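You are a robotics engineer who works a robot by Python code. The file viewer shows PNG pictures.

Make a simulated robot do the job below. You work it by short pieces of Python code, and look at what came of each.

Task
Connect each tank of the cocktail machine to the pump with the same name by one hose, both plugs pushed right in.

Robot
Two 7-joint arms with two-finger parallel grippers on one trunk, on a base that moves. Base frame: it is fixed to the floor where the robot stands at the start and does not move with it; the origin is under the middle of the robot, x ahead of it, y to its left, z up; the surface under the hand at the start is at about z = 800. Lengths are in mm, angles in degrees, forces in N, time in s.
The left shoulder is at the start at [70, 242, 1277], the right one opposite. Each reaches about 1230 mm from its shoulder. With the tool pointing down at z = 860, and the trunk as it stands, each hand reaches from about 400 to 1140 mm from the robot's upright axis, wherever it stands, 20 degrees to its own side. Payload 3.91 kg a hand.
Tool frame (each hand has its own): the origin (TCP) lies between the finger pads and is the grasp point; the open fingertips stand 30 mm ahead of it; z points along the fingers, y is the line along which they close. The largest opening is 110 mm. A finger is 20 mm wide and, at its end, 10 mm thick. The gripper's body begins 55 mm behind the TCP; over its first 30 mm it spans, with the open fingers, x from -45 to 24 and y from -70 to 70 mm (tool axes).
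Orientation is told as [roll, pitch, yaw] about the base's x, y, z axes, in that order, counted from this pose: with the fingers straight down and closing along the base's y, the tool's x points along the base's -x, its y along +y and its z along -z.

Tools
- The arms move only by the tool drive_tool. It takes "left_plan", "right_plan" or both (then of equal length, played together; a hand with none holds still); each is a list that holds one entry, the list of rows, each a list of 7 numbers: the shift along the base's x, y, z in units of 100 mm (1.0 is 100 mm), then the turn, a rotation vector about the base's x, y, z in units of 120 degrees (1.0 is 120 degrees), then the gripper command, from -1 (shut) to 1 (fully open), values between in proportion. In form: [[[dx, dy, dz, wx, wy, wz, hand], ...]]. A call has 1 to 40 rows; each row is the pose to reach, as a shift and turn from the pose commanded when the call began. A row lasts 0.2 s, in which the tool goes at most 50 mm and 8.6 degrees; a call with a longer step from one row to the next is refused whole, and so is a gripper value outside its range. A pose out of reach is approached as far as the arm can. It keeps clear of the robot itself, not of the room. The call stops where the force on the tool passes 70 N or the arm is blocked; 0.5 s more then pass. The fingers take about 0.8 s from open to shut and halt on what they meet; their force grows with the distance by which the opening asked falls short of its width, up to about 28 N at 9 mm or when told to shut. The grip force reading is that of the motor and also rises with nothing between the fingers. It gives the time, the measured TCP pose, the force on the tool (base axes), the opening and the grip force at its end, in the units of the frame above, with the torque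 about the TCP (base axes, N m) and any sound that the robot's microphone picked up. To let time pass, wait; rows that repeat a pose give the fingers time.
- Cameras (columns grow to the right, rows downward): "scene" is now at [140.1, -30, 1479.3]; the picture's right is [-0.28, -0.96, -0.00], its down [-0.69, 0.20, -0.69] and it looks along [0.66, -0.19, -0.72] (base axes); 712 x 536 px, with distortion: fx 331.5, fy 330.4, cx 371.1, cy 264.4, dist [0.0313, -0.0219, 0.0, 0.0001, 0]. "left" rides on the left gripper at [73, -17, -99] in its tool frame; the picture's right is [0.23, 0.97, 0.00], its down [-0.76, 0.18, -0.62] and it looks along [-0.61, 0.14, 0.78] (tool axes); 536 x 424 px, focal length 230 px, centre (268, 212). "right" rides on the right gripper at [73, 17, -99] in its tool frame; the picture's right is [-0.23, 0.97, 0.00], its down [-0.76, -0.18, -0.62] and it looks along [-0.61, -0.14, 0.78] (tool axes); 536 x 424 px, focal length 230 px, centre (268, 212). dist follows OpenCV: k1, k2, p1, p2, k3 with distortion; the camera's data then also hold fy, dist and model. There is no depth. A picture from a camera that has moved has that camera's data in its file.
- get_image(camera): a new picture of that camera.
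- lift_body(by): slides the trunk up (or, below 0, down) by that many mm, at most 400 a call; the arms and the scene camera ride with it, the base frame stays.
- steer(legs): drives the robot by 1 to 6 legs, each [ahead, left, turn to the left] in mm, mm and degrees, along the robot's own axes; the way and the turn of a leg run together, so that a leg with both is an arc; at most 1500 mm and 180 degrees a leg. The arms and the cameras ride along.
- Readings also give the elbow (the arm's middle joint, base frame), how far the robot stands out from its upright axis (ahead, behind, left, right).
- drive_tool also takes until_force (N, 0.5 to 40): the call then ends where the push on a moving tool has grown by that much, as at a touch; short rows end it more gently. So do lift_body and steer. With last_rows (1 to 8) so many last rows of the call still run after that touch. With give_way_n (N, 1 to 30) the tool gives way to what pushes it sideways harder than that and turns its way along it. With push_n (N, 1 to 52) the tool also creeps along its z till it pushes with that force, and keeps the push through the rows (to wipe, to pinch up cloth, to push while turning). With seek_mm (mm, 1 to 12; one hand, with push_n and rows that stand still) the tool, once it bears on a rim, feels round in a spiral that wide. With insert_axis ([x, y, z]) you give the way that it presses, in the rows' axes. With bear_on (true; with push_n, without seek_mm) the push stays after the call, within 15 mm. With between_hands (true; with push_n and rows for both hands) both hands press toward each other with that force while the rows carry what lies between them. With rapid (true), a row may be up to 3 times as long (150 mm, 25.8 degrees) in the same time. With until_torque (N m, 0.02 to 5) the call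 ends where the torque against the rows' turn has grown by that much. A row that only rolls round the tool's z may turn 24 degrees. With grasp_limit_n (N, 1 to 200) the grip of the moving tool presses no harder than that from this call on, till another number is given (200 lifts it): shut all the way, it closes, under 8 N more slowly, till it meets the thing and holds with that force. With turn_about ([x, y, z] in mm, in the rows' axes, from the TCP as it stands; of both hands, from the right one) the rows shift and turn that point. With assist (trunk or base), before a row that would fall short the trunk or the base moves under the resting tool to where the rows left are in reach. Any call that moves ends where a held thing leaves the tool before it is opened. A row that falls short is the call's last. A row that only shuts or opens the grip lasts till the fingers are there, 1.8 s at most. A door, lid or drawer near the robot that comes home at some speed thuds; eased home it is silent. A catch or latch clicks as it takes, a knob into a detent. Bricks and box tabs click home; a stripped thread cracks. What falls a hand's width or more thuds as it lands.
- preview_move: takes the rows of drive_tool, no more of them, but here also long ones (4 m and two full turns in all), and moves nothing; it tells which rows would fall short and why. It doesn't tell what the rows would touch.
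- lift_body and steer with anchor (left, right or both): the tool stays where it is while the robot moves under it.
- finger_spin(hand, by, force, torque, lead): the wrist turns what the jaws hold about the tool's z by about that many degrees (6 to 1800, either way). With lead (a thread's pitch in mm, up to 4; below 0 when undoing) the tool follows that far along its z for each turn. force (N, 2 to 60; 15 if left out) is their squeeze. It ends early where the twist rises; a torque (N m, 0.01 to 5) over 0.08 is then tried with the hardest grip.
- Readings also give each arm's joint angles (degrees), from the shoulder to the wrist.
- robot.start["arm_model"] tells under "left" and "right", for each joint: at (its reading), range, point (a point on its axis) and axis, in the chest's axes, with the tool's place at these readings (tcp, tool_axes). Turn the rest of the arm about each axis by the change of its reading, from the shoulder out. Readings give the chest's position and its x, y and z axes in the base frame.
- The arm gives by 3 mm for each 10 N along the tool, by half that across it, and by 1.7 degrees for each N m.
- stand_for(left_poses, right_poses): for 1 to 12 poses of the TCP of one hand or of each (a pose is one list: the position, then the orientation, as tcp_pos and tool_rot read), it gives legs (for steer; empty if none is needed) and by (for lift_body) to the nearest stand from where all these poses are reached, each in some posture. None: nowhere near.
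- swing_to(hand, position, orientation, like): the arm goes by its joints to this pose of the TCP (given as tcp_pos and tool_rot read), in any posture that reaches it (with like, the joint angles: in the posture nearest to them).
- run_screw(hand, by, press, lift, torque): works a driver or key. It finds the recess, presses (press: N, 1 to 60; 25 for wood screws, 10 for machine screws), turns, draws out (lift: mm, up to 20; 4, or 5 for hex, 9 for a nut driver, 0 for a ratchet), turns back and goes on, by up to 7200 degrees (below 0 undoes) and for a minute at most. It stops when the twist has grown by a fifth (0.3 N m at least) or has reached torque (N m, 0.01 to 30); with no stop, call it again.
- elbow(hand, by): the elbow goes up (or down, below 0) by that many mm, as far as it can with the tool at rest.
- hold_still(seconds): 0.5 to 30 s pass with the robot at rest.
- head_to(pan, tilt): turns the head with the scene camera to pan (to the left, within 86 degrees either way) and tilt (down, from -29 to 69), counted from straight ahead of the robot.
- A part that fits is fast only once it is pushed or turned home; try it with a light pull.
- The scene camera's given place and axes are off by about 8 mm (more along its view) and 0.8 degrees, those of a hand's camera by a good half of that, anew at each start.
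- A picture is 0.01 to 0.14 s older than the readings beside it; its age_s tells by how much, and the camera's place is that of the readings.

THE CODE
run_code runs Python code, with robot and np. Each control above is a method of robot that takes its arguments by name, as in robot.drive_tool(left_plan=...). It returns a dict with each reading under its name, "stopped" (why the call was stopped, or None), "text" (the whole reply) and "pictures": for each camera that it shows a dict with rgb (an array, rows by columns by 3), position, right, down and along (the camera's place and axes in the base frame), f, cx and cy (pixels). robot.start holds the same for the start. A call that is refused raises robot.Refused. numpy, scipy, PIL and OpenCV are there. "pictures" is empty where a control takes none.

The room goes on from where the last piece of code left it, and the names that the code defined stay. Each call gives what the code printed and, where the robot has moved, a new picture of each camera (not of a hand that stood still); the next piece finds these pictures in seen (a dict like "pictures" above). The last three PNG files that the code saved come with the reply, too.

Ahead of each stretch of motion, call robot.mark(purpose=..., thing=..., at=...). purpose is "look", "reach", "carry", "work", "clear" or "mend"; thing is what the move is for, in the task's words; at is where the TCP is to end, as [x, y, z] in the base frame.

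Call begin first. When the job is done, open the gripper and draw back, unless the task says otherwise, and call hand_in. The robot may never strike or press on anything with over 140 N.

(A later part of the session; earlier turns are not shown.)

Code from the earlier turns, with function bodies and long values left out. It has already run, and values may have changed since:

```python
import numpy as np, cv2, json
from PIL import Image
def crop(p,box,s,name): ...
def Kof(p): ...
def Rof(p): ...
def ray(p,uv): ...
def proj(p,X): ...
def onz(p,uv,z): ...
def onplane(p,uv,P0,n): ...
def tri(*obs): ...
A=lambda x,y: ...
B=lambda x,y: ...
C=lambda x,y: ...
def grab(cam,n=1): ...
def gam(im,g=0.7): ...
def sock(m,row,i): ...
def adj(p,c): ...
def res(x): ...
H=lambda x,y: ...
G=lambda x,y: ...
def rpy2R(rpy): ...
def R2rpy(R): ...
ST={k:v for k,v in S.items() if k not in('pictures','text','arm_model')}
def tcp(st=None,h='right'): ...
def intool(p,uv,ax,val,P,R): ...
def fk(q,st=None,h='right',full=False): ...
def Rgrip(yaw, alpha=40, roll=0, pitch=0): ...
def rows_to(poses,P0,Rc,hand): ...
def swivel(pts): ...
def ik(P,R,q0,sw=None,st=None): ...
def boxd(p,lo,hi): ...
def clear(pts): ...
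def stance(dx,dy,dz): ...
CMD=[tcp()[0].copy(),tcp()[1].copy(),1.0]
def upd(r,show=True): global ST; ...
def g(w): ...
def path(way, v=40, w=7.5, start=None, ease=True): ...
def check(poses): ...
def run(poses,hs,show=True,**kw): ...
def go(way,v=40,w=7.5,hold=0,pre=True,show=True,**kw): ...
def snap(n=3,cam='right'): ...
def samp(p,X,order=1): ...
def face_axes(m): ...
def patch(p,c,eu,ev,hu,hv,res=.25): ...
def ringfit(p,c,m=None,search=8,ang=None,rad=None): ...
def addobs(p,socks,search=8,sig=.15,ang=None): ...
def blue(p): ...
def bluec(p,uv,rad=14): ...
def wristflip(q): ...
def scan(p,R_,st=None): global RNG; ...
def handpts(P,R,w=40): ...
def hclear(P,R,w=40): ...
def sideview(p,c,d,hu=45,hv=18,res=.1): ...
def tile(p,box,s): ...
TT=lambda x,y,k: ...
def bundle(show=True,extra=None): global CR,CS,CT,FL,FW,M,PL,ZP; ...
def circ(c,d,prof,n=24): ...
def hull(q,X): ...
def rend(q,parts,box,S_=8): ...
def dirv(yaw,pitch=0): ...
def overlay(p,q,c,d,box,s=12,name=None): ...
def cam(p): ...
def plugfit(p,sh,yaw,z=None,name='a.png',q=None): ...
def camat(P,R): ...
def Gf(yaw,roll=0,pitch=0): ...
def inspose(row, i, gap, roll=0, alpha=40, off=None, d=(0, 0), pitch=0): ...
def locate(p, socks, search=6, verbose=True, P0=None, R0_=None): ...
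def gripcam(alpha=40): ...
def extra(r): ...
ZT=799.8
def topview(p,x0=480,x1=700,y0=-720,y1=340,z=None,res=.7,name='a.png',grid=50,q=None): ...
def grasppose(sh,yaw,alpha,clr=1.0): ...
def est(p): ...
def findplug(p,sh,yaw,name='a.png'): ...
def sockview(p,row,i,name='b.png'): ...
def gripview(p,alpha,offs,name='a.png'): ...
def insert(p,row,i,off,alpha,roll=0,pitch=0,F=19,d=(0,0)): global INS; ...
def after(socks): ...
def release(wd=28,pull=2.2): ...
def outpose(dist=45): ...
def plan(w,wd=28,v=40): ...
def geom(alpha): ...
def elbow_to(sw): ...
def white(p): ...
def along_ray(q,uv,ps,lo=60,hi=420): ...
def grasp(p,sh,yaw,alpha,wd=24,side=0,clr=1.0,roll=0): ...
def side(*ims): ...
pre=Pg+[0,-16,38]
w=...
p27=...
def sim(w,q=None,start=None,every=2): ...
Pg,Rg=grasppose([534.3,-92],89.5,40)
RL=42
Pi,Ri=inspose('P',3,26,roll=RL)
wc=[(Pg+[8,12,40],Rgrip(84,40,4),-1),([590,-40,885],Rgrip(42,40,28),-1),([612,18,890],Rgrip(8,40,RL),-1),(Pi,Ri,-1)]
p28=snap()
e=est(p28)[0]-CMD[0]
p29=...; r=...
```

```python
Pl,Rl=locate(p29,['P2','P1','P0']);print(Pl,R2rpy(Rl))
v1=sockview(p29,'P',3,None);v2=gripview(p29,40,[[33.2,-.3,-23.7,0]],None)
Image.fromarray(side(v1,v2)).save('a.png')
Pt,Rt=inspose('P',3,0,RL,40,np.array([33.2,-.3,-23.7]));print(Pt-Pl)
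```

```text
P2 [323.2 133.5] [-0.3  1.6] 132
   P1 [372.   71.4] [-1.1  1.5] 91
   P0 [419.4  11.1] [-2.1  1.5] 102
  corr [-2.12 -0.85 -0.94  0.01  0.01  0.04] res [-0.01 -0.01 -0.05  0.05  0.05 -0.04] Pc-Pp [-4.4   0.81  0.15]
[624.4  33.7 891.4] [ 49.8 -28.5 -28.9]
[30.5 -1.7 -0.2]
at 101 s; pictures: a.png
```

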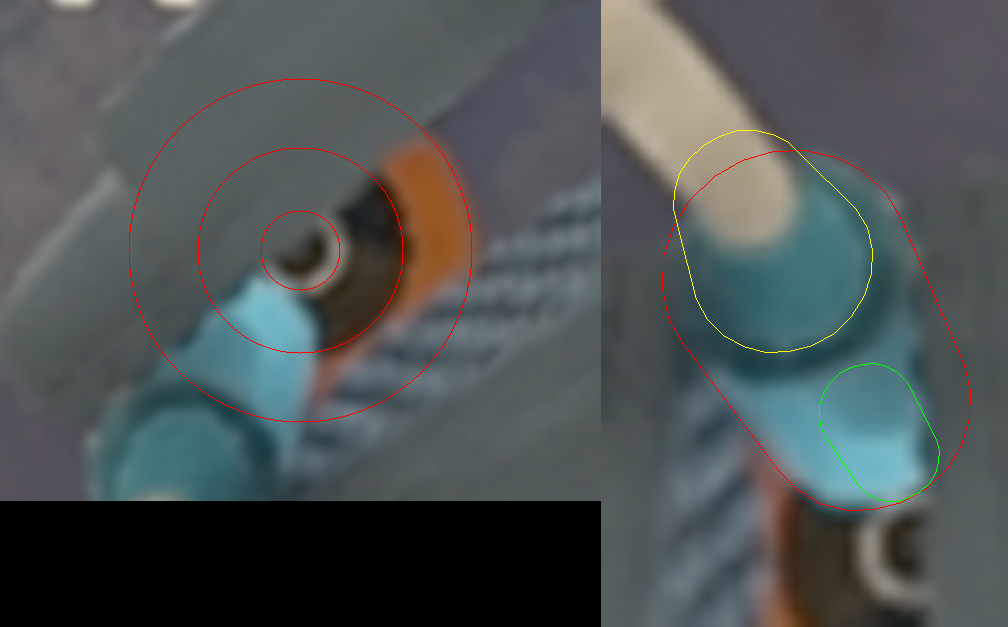

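```python
r=insert(p29,'P',3,[33.2,-.3,-23.7],40,roll=RL)
p30,o=after(['P2','P1']);v=gripview(p30,40,[[*o,0]],None);s13=snap(3,'scene')
Image.fromarray(v).save('a.png');topview(s13,y0=-600,y1=100,res=.5,name='b.png');
```

```text
gap 30.5 lateral [ 0.  -1.9 -0.2] turn [-0.2  0.1 -0.1]
t 104.0 stop stopped in row 12 (right hand): the force on the tool changed by as much as was asked; the commanded pose now lies on the row's line, as far along as the tool got | P [658.8, 33.8, 893.1] [49.2, -28.5, -28.8] F [-1.6, -1.8, 0.4] w 12.7 28.2
   q [25.0, 31.7, -60.7, 112.9, 9.4, -47.1, 88.4] sw 51 ('mach', 155) chest [7.2, -1.0, 1404.8]
   + right joints allow a turn about the tool's z of [140.0, -350.0]
   + heard snap
   + stopped in row 12 (right hand) the force on the tool changed by as much as was asked; the commanded pose now lies on the row's line, as far along as the tool got
socket in grip frame [ 33.   -0.7 -24. ] planned [ 33.2  -0.3 -23.7] heard snap fingers front 28.2
at 104 s; pictures: scene, right, a.png, b.png
```

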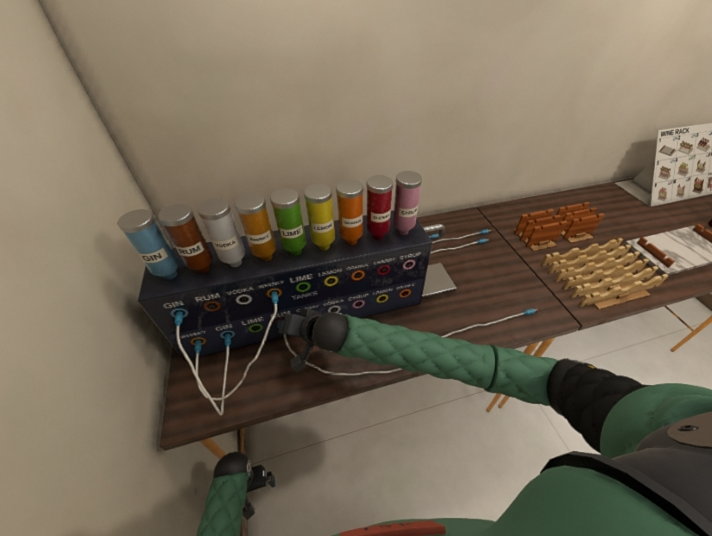

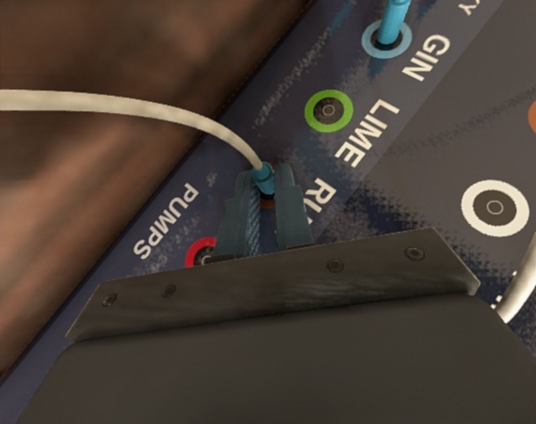

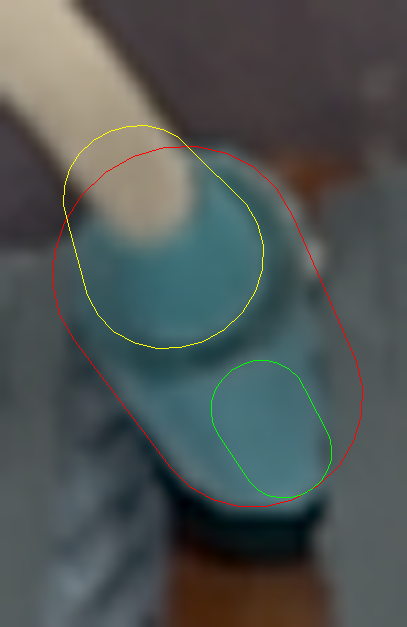

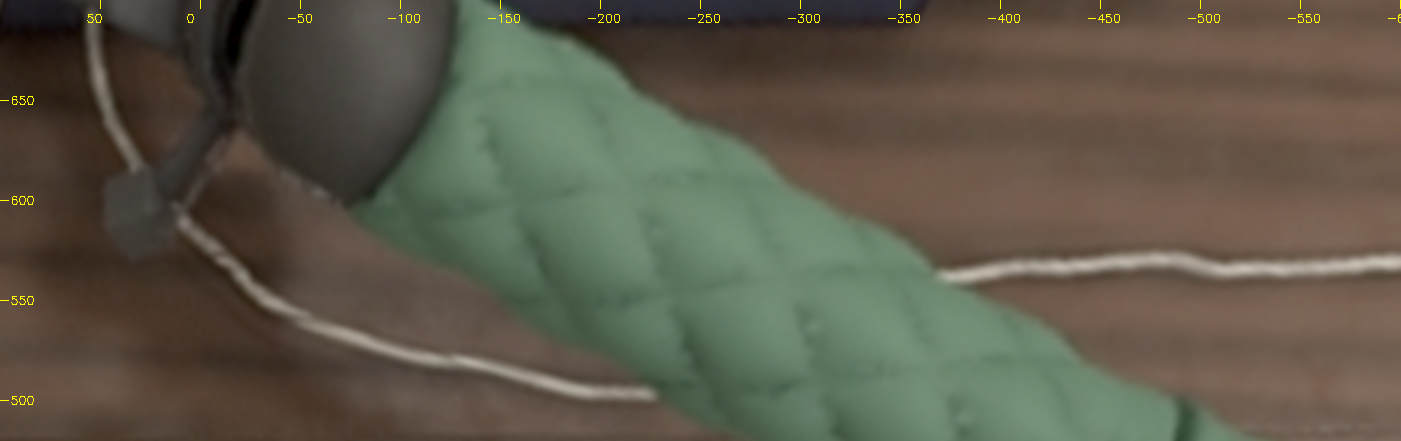

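```python
w=[(outpose(50),CMD[1],g(28)),([570,-130,945],Rgrip(-35,34,18),g(28)),([520,-245,915],Rgrip(-75,30),g(28))]
q=sim(w+[([515,-290,831],Rgrip(-80,30),0)],every=4)
if plan(w):
    release(pull=2.5)
    robot.mark(purpose='reach',thing='free plug of the RUM hose',at=[515,-290,831])
    r=go(w);p31=snap();s14=snap(3,'scene')
    topview(p31,x0=470,x1=620,y0=-420,y1=-180,res=.25,name='a.png',grid=20,q=camat(*est(p31))|{'rgb':p31['rgb']});
```

```text
0 [642.  22. 909.] [ 24.  34. -60. 116.  10. -48.  89.] 0.0 sw 52 ('mach', 169) ('mach', 21)
4 [588. -77. 941.] [ 20.  38. -56. 128.   4. -78.  98.] 0.0 sw 51 ('mach', 229) ('mach', 69)
8 [ 551. -169.  942.] [  17.   38.  -51.  130.    4. -105.  106.] 0.0 sw 49 ('mach', 235) ('mach', 105)
12 [ 520. -245.  915.] [  36.   48.  -71.  126.   31. -115.  142.] 0.0 sw 70 ('mach', 196) ('table', 86)
15 [ 515. -290.  831.] [  31.   50.  -72.  119.   28. -106.  145.] 0.0 sw 75 ('mach', 191) ('table', 2)
plan 14 (('mach', 169), array([  36.,   48.,  -71.,  126.,   31., -115.,  142.]), np.float64(0.0)) 50
every row is in reach
pull [4.48, -1.49, 0.75] []
open 27.5 [-0.2, 0.1, 0.2] []
t 108.8 stop None | P [521.3, -247.5, 913.7] [0.1, -30.0, -75.3] F [-0.5, -0.1, 0.2] w 27.5 0.0
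   q [36.4, 47.8, -71.4, 126.1, 30.9, -115.6, 143.0] sw 70 ('mach', 199) chest [5.8, -3.6, 1404.2]
   + right joints allow a turn about the tool's z of [30.0, -350.0]
at 109 s; pictures: scene, right, a.png
```

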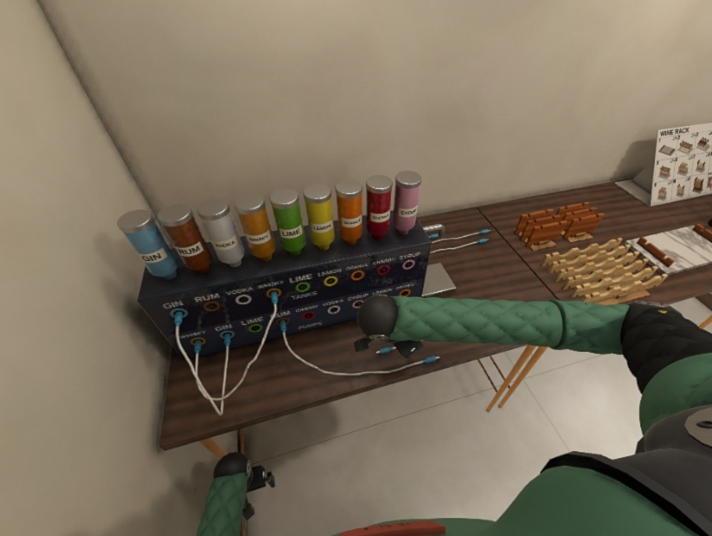

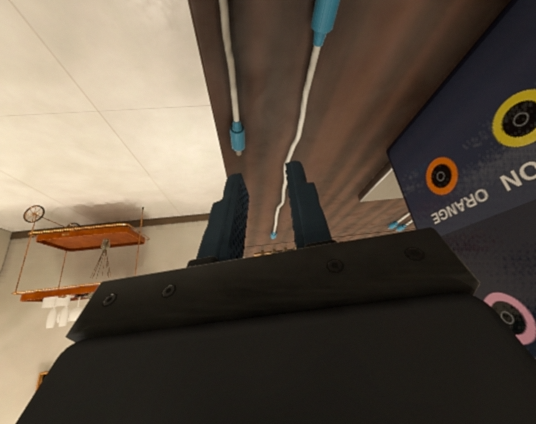

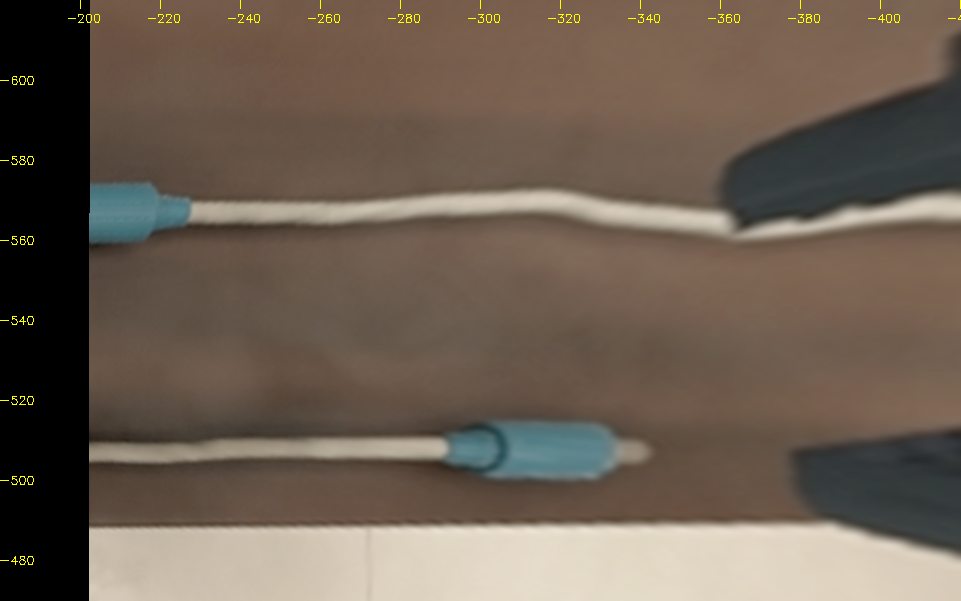

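```python
def grasp(p,sh,yaw,alpha,wd=24,side=0,clr=1.2):
    Pg,Rg=grasppose(sh,yaw,alpha,clr);Pg=Pg+side*dirv(yaw+90)
    e=est(p)[0]-CMD[0];print('pose err',e);CMD[0]=CMD[0]+e
    if np.linalg.norm(CMD[0]-Pg)>50:
        go([(Pg+[0,0,20]-2*dirv(yaw),Rg,g(wd))],show=False)
        poses,hs=path([(Pg,Rg,g(wd))],v=7,ease=False)
    else: poses,hs=path([(Pg+[0,0,14],Rg,g(wd)),(Pg,Rg,g(wd))],v=7,ease=False)
    r=run(poses,hs,until_force=3,show=False)
    if r['stopped']:
        CMD[1]=Rg;print('touch at',r['right_tcp_pos'],'aim',Pg)
        if r['right_tcp_pos'][2]>ZT+geom(alpha)[1]+2.6: return r
        Pg=CMD[0]+[0,0,.8]
    return run([(Pg,Rg)]*2,[-1,-1])
sh,yaw,_=findplug(p31,[507.5,-327],-90,'c.png');print(sh,yaw)
Pg,Rg=grasppose(sh,yaw,30)
OFF=np.array([28.5,-.4,-24.6])
Pi,Ri=inspose('T',1,26,alpha=30)
wc=[(Pg+[8,15,55],Rgrip(-80,30),-1),([560,-130,1000],Rgrip(-35,30),-1),([575,20,1058],Rgrip(-12,30),-1),([595,140,1050],Rgrip(0,30),-1),(Pi,Ri,-1)]
q=sim([(Pg,Rg,0)]+wc,every=4)
assert plan([(Pg,Rg,0)]+wc)
r=grasp(p31,sh,yaw,30,26)
p32=snap()
assert 11<r['right_grip_width']<14
gripview(p32,30,[[28.5,-.4,-24.6,0]]);
```

```text
[ 507.4 -326.6  806.8] -90.79486748245668
0 [ 514. -267.  876.] [  34.   49.  -72.  123.   30. -112.  145.] 0.0 sw 72 ('mach', 194) ('table', 46)
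4 [ 520. -274.  901.] [  35.   51.  -71.  125.   31. -112.  142.] 0.0 sw 73 ('mach', 194) ('table', 72)
8 [ 551. -175.  977.] [  46.   44.  -77.  130.   29. -111.  121.] 0.0 sw 71 ('mach', 222) ('mach', 93)
12 [ 569.  -42. 1044.] [  55.   33.  -80.  130.   31. -110.  105.] 0.0 sw 68 ('mach', 220) ('mach', 92)
16 [ 589.  115. 1053.] [  59.   18.  -84.  120.   32. -104.   93.] 0.0 sw 67 ('tanks', 177) ('mach', 77)
19 [ 633.  188. 1018.] [ 60.  11. -85. 108.  31. -98.  89.] 0.0 sw 67 ('tanks', 155) ('mach', 33)
plan 20 (('tanks', 155), array([ 60.,  11., -85., 108.,  31., -98.,  89.]), np.float64(0.0)) 2
every row is in reach
pose err [-0.1 -1.5 -1.5]
t 112.4 stop None | P [508.5, -295.5, 830.2] [-0.1, -30.1, -90.7] F [-0.8, 0.8, 0.5] w 12.5 28.4
   q [29.8, 49.6, -69.2, 118.5, 31.6, -110.3, 153.6] sw 73 ('mach', 185) chest [5.5, -3.9, 1403.9]
   + left_mean force [0.1, 0.09, -0.18]
   + right_mean force [-0.05, 0.0, 0.34]
   + right joints allow a turn about the tool's z of [30.0, -360.0]
at 112 s; pictures: scene, right, c.png, a.png
```

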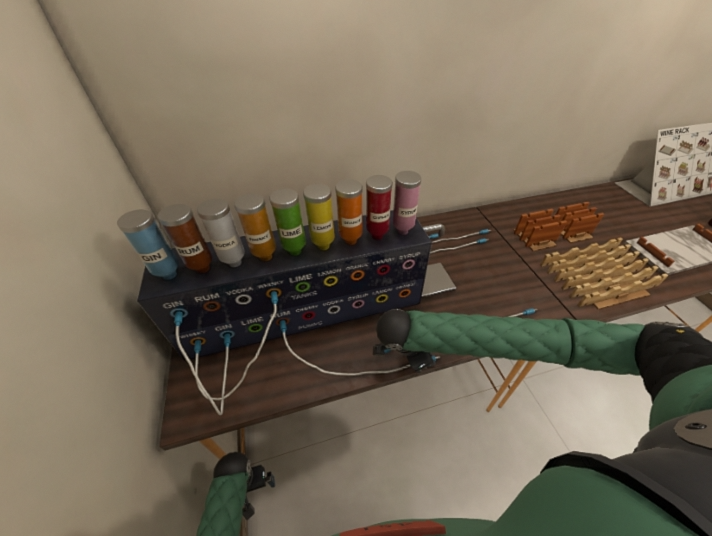

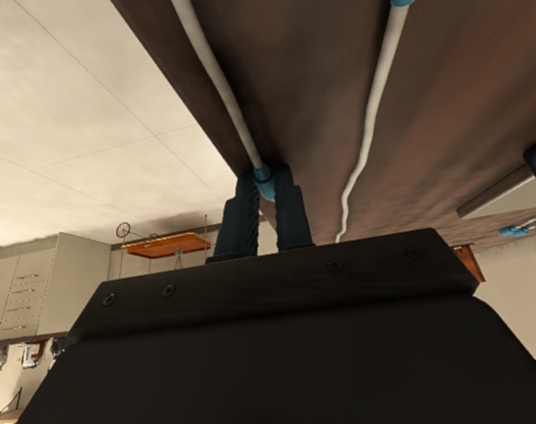

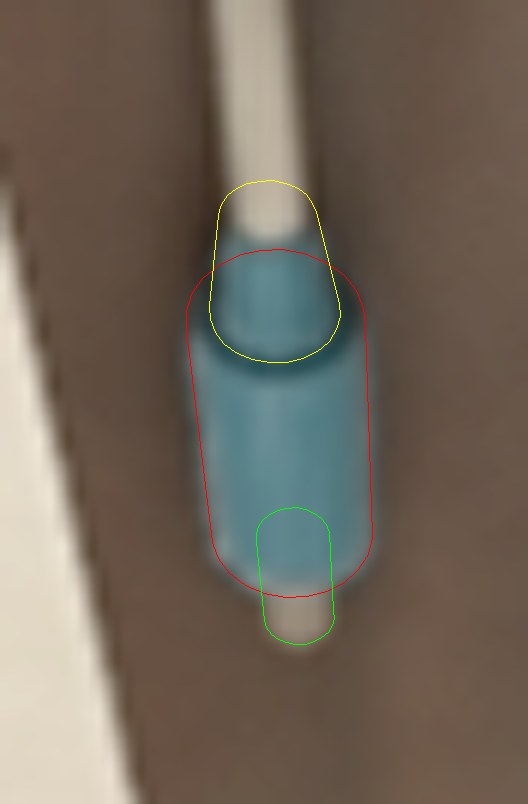

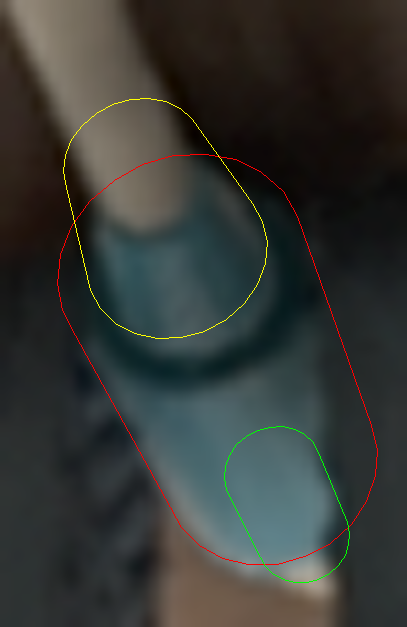

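```python
OFF=np.array([30,-.4,-24.5])
Pi,Ri=inspose('T',1,26,alpha=30,pitch=-1);wc[-1]=(Pi,Ri,-1)
robot.mark(purpose='carry',thing='RUM hose to the RUM tank',at=[float(x) for x in inspose('T',1,0,alpha=30)[0]])
r=go(wc,v=38);p33=snap();s15=snap(3,'scene')
Pl,Rl=locate(p33,['T2','T0','P2','P4','T4']);print(Pl,R2rpy(Rl))
Image.fromarray(side(sockview(p33,'T',1,None),gripview(p33,30,[[30,-.4,-24.5,-1]],None))).save('a.png')
crop(gam(s15['rgb']),(130,240,500,440),4,'b.png')
```

```text
t 117.1 stop None | P [633.0, 188.8, 1018.4] [0.1, -30.9, 0.3] F [0.6, 0.2, 0.9] w 12.5 27.7
   q [60.0, 11.2, -85.7, 108.9, 29.9, -98.5, 90.1] sw 67 ('tanks', 154) chest [10.1, 1.5, 1403.1]
   + right joints allow a turn about the tool's z of [130.0, -310.0]
   T2 [196.4 221.9] [0.6 1.7] 147
   T0 [362.2 189.2] [-0.7  1.7] 68
   P2 [194.6 115.2] [0.7 3.2] 123
   P4 [ 81.3 145.7] [2.5 3.4] 102
   T4 [ 60.6 248.6] [2.3 1.7] 113
  corr [-1.72  0.3  -0.94 -0.    0.05 -0.06] res [ 0.05  0.01 -0.08  0.    0.06 -0.07  0.01 -0.08 -0.03  0.12] Pc-Pp [-2.97 -0.95 -2.08]
[ 629.8  188.6 1016.4] [  0.2 -30.8   0.2]
at 117 s; pictures: scene, right, a.png, b.png
```

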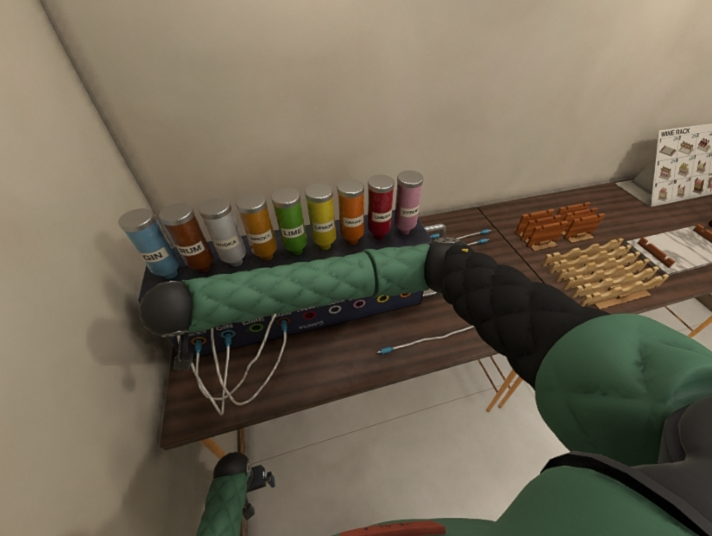

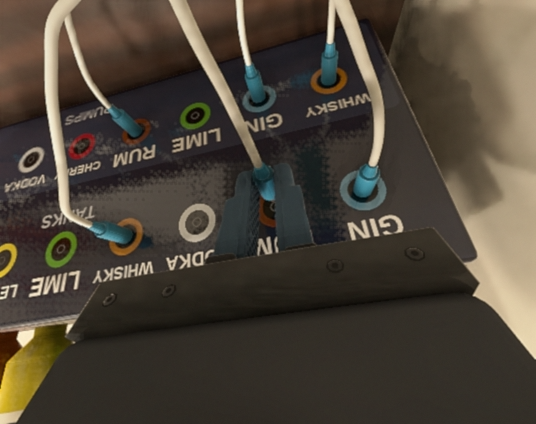

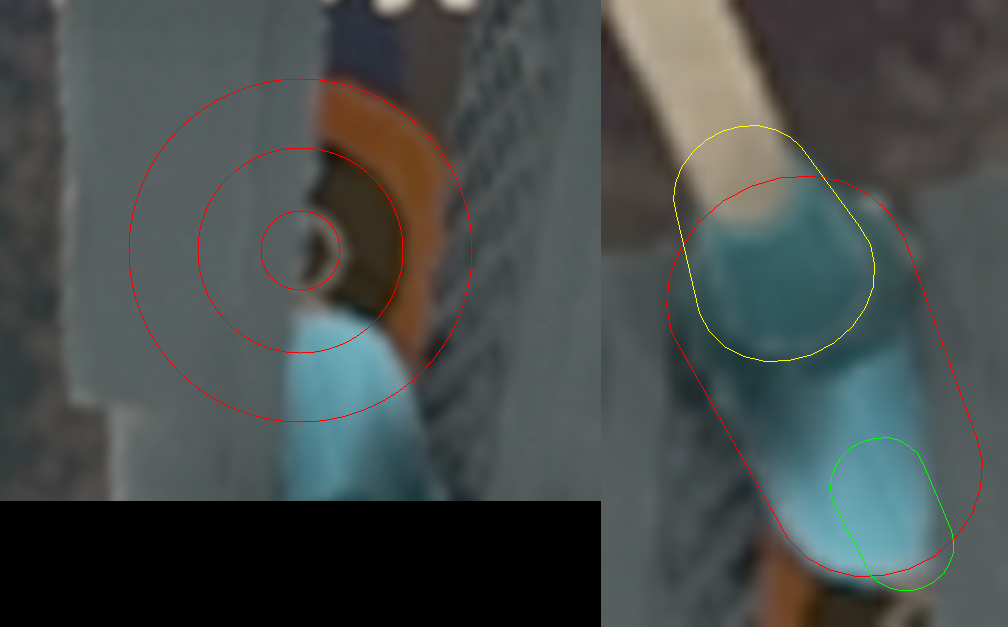

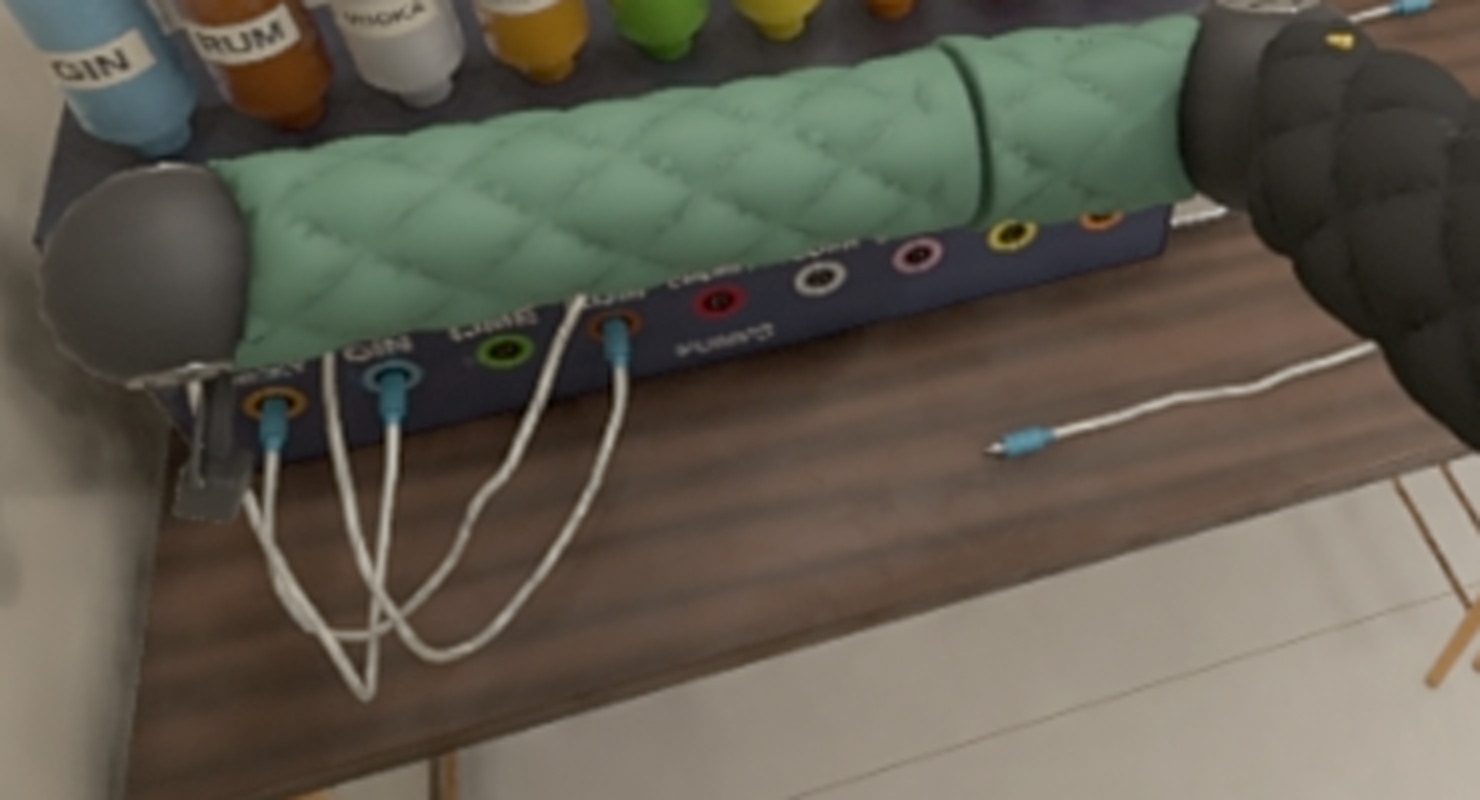

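```python
r=insert(p33,'T',1,[30.7,-.4,-24.7],30,pitch=-1)
p34,o=after(['T2','T0','P2','P4'])
v=gripview(p34,30,[[*o,-1]],None)
assert INS['heard']=='snap' and abs(o[0]-30.7)<2
Pg,Rg=grasppose([567,-190],90,40);pre=Pg+[0,-16,38]
w=[(outpose(52),CMD[1],g(28)),([595,60,1075],Rgrip(18,33),g(28)),([575,-140,1020],Rgrip(58,38),g(28)),([568,-230,920],Rgrip(86,40),g(28)),(pre,Rg,g(28))]
q=sim(w,every=5)
if plan(w):
    release(pull=2.5)
    robot.mark(purpose='reach',thing='left plug of the LIME hose',at=[float(x) for x in Pg])
    r=go(w);p35=snap();s16=snap(3,'scene')
    print(findplug(p35,[567,-190],90,'c.png'))
    crop(gam(s16['rgb']),(130,240,450,440),4,'b.png');Image.fromarray(v).save('a.png')
```

```text
gap 26.2 lateral [ 0.  -1.   1.2] turn [-0.1 -0.2  0.1]
t 120.4 stop stopped in row 14 (right hand): the force on the tool changed by as much as was asked; the commanded pose now lies on the row's line, as far along as the tool got | P [660.3, 188.6, 1018.9] [-0.1, -30.4, 0.5] F [-3.9, -0.7, 0.7] w 12.5 28.5
   q [60.8, 11.2, -84.9, 106.2, 31.1, -96.5, 87.9] sw 68 ('tanks', 143) chest [9.0, 1.3, 1404.0]
   + right joints allow a turn about the tool's z of [130.0, -310.0]
   + heard snap
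   + stopped in row 14 (right hand) the force on the tool changed by as much as was asked; the commanded pose now lies on the row's line, as far along as the tool got
socket in grip frame [ 30.5  -0.5 -25.2] planned [ 30.7  -0.4 -24.7] heard snap fingers front 24.9
0 [ 647.  189. 1044.] [ 62.  12. -84. 109.  32. -99.  88.] 0.0 sw 68 ('tanks', 144) ('mach', 18)
5 [ 592.   37. 1074.] [ 63.  33. -85. 130.  34. -85.  72.] 0.0 sw 75 ('tanks', 195) ('mach', 68)
10 [ 575. -138. 1021.] [ 65.  61. -94. 131.  50. -43.  23.] 0.0 sw 92 ('tanks', 202) ('mach', 79)
15 [ 567. -237.  886.] [  61.   65. -100.  114.   99.  -33.  -58.] 0.0 sw 103 ('mach', 125) ('table', 58)
16 [ 567. -238.  867.] [  59.   64. -100.  112.  100.  -33.  -61.] 0.0 sw 103 ('mach', 122) ('table', 40)
plan 17 (('mach', 122), array([  59.,   64., -100.,  112.,  100.,  -33.,  -61.]), np.float64(0.0)) 40
every row is in reach
pull [1.77, 1.31, -0.67] []
open 28.3 [-0.2, 0.2, -0.7] []
t 126.3 stop None | P [569.3, -237.3, 870.2] [0.4, -39.9, 89.9] F [0.1, -0.1, 0.1] w 28.3 0.3
   q [63.1, 62.9, -103.7, 112.7, 99.9, -32.1, -59.2] sw 104 ('mach', 121) chest [8.2, -4.0, 1406.2]
   + right joints allow a turn about the tool's z of [270.0, -110.0]
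(array([ 567. , -187. ,  806.8]), np.float64(90.8937683661766), np.float64(10.79))
at 126 s; pictures: scene, right, c.png, b.png, a.png
```

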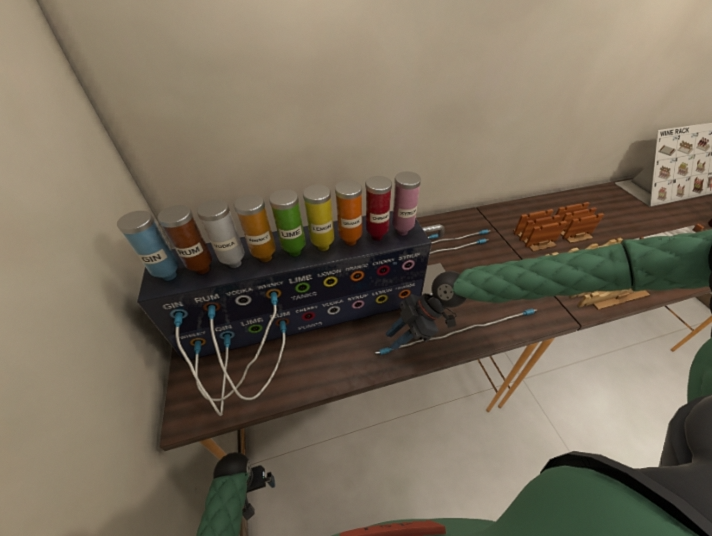

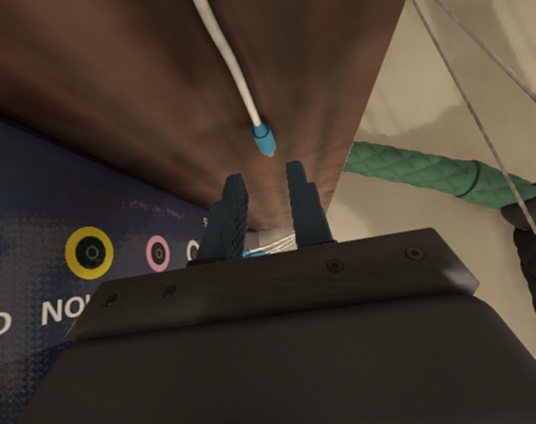

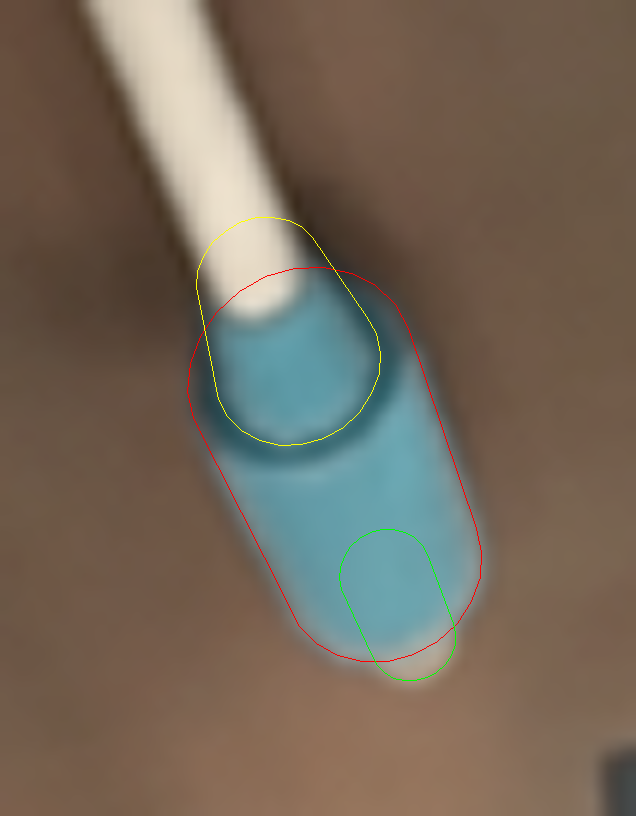

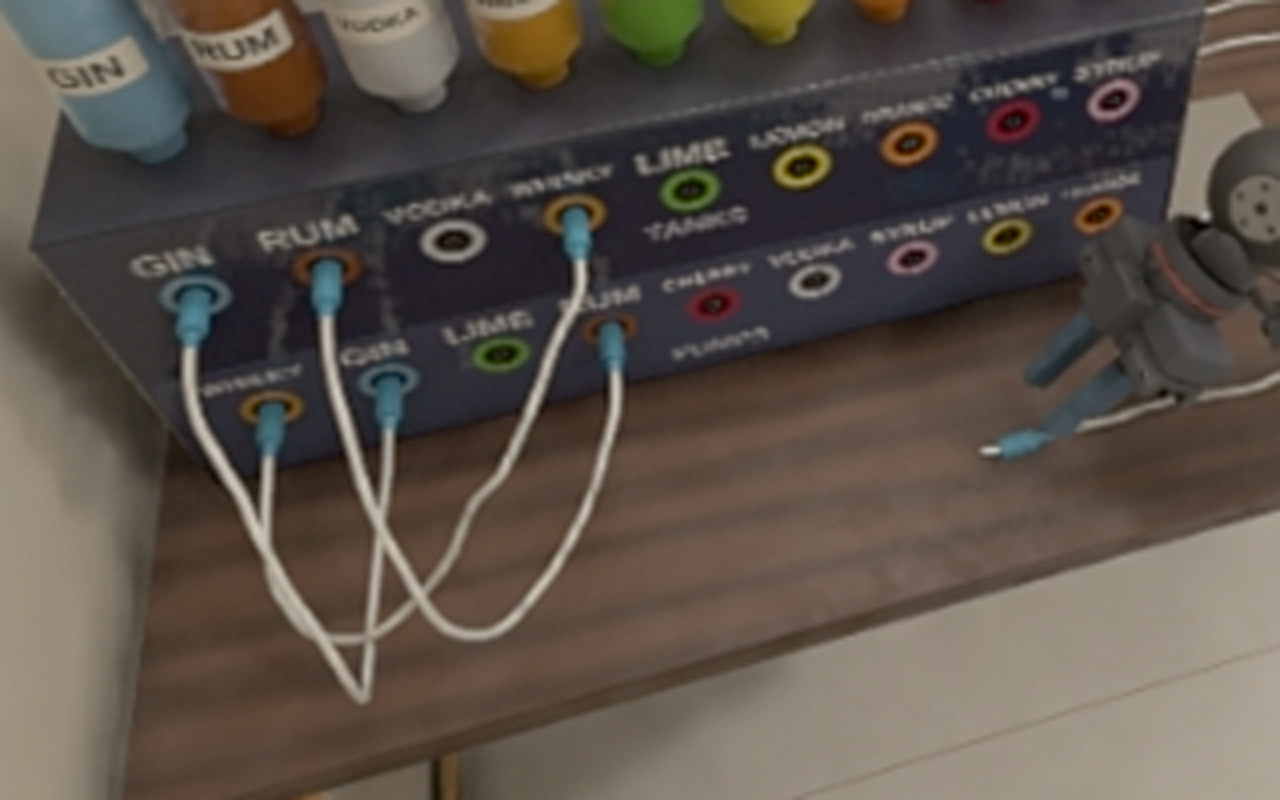

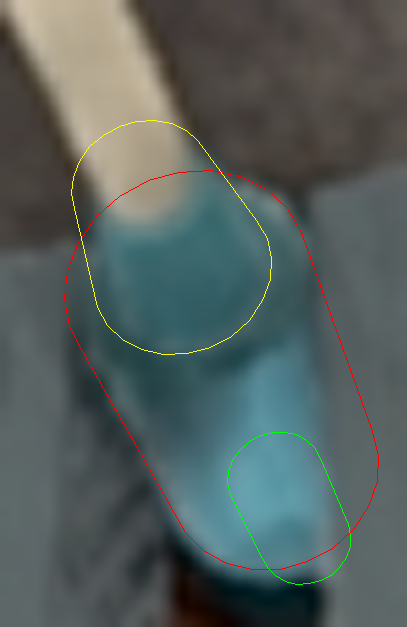

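```python
Pg,Rg=grasppose([567,-186.5],90.8,30)
OFF=np.array([29.5,-.4,-24.7])
Pi,Ri=inspose('P',2,27,alpha=30)
wc=[([575,-190,890],Rgrip(82,30),-1),([600,-70,1010],Rgrip(55,30),-1),([612,40,1058],Rgrip(28,30),-1),([626,122,1045],Rgrip(3,30),-1),([628,126,965],Rgrip(.4,30),-1),([629,122,918],Rgrip(.4,30),-1),(Pi,Ri,-1)]
q=sim([(Pg,Rg,0)]+wc,every=4)
assert plan([(Pg,Rg,0)]+wc)
r=grasp(p35,[567,-186.5],90.8,30,26)
p36=snap()
assert 11<r['right_grip_width']<14
robot.mark(purpose='carry',thing='LIME hose to the LIME pump',at=[float(x) for x in inspose('P',2,0,alpha=30)[0]])
r=go(wc[:4],v=38);p37=snap(2);s17=snap(3,'scene')
gripview(p36,30,[[29.5,-.4,-24.7,0]]);crop(gam(s17['rgb']),(130,240,500,440),4,'b.png')
```

```text
0 [ 567. -228.  842.] [  63.   60. -106.  111.   92.  -32.  -52.] 0.0 sw 105 ('mach', 122) ('table', 13)
4 [ 585. -151.  941.] [ 66.  57. -99. 122.  63. -43.  -2.] 0.0 sw 95 ('mach', 144) ('mach', 52)
8 [ 605.  -31. 1033.] [ 65.  44. -89. 127.  46. -65.  43.] 0.0 sw 83 ('tanks', 176) ('mach', 56)
12 [ 620.   90. 1055.] [ 63.  25. -86. 121.  36. -89.  77.] 0.0 sw 73 ('tanks', 164) ('mach', 42)
16 [628. 126. 955.] [ 57.  18. -89. 110.  27. -92.  90.] 0.0 sw 69 ('mach', 157) ('mach', 38)
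18 [631. 118. 898.] [ 54.  19. -91. 107.  24. -88.  90.] 0.0 sw 70 ('mach', 154) ('mach', 35)
plan 19 (('mach', 122), array([ 54.,  19., -91., 107.,  24., -88.,  90.]), np.float64(0.0)) 35
every row is in reach
pose err [ 2.  -0.7  2. ]
touch at [566.6, -215.6, 830.8] aim [ 567.4 -215.4  831.3]
t 129.9 stop None | P [565.5, -214.7, 831.1] [0.3, -30.0, 90.4] F [0.1, -0.3, 0.3] w 12.2 27.8
   q [66.1, 57.7, -109.3, 112.6, 81.3, -34.8, -40.3] sw 105 ('mach', 124) chest [8.7, -2.7, 1403.3]
   + right joints allow a turn about the tool's z of [210.0, -130.0]
t 134.0 stop None | P [625.5, 122.4, 1044.3] [0.0, -30.0, 3.2] F [0.2, 1.0, -0.1] w 12.2 27.9
   q [64.4, 18.9, -87.3, 117.0, 35.3, -96.5, 89.8] sw 73 ('tanks', 152) chest [9.3, 1.0, 1401.3]
   + right joints allow a turn about the tool's z of [140.0, -310.0]
at 135 s; pictures: scene, right, a.png, b.png
```

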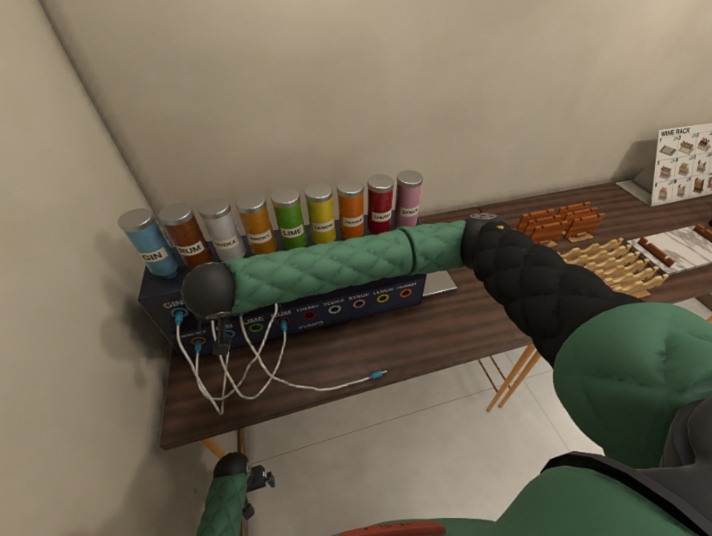

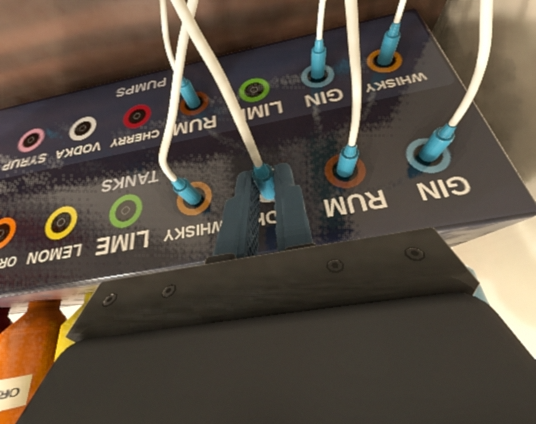

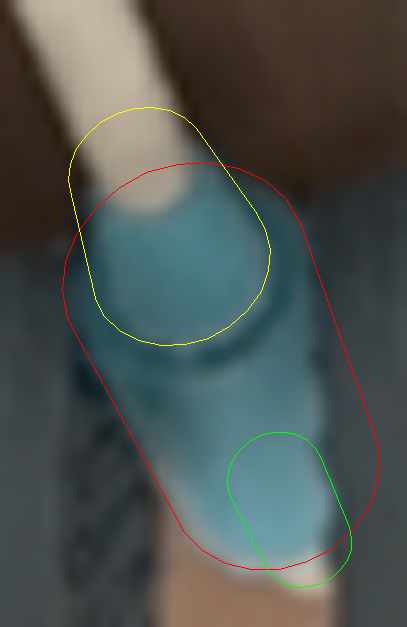

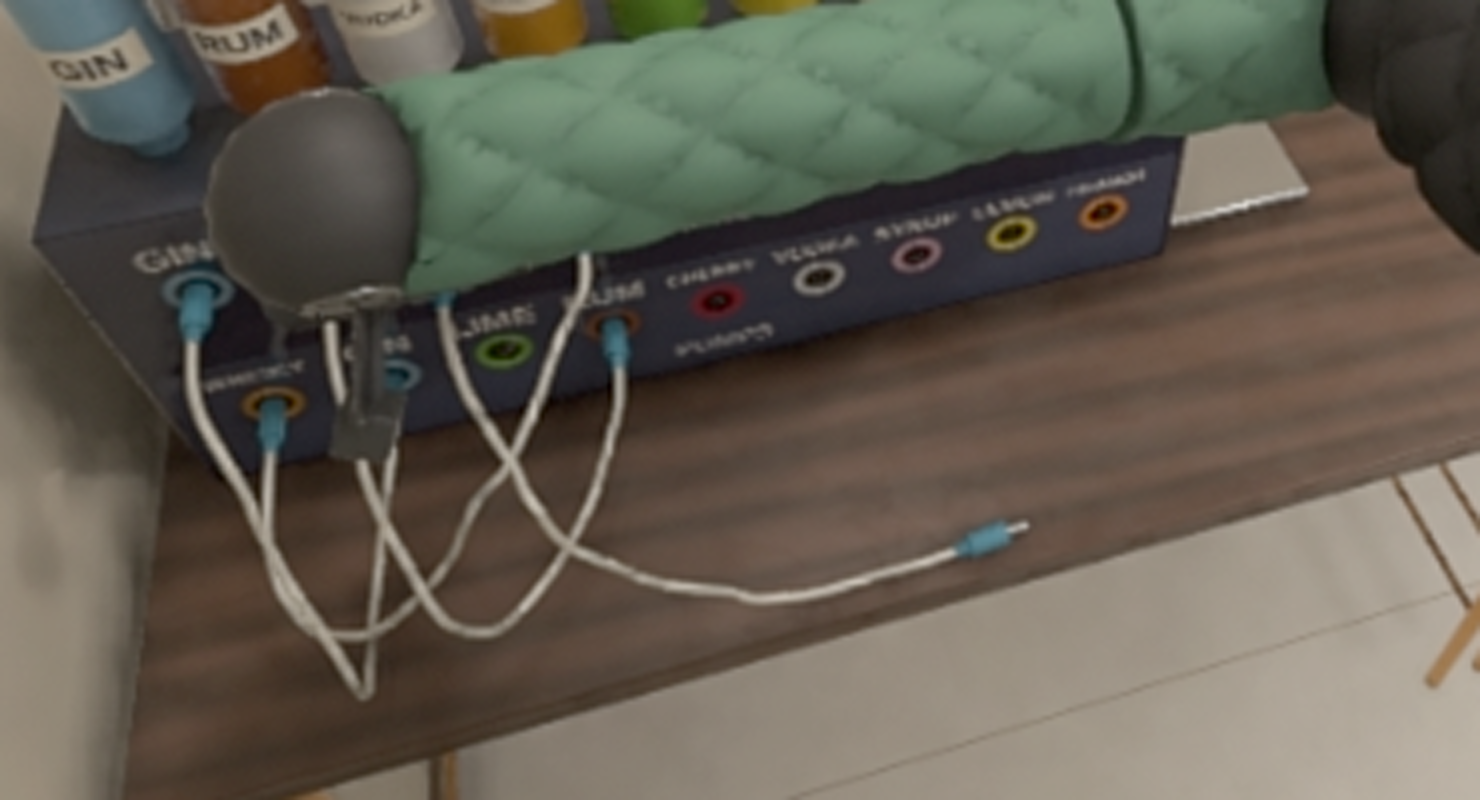

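```python
r=go(wc[4:],v=26);p38=snap();s18=snap(3,'scene')
Pl,Rl=locate(p38,['P1','P3','P4','P5']);print(Pl,R2rpy(Rl))
Image.fromarray(side(sockview(p38,'P',2,None),gripview(p38,30,[[30,-.4,-24.6,0]],None))).save('a.png')
crop(gam(s18['rgb']),(130,240,500,440),4,'b.png')
```

```text
t 136.3 stop None | P [630.1, 118.3, 897.2] [0.2, -29.8, 0.5] F [-0.8, 0.5, -0.6] w 12.2 28.0
   q [56.9, 18.8, -93.4, 107.8, 25.6, -87.2, 92.1] sw 73 ('mach', 153) chest [9.1, 0.9, 1400.8]
   + right joints allow a turn about the tool's z of [140.0, -310.0]
   P1 [363.4 191.6] [0.3 0.8] 81
   P3 [199.6 223.4] [1.5 0.7] 52
   P4 [128.8 237. ] [2.1 0.6] 109
   P5 [ 63.9 249.6] [2.7 0.6] 225
  corr [-1.53 -0.76 -0.07 -0.02  0.    0.01] res [ 0.01 -0.    0.01 -0.07 -0.06  0.09  0.03 -0.02] Pc-Pp [-2.5  -1.35 -0.77]
[627.3 116.9 896.7] [  0.2 -29.8   0.5]
at 136 s; pictures: scene, right, a.png, b.png
```

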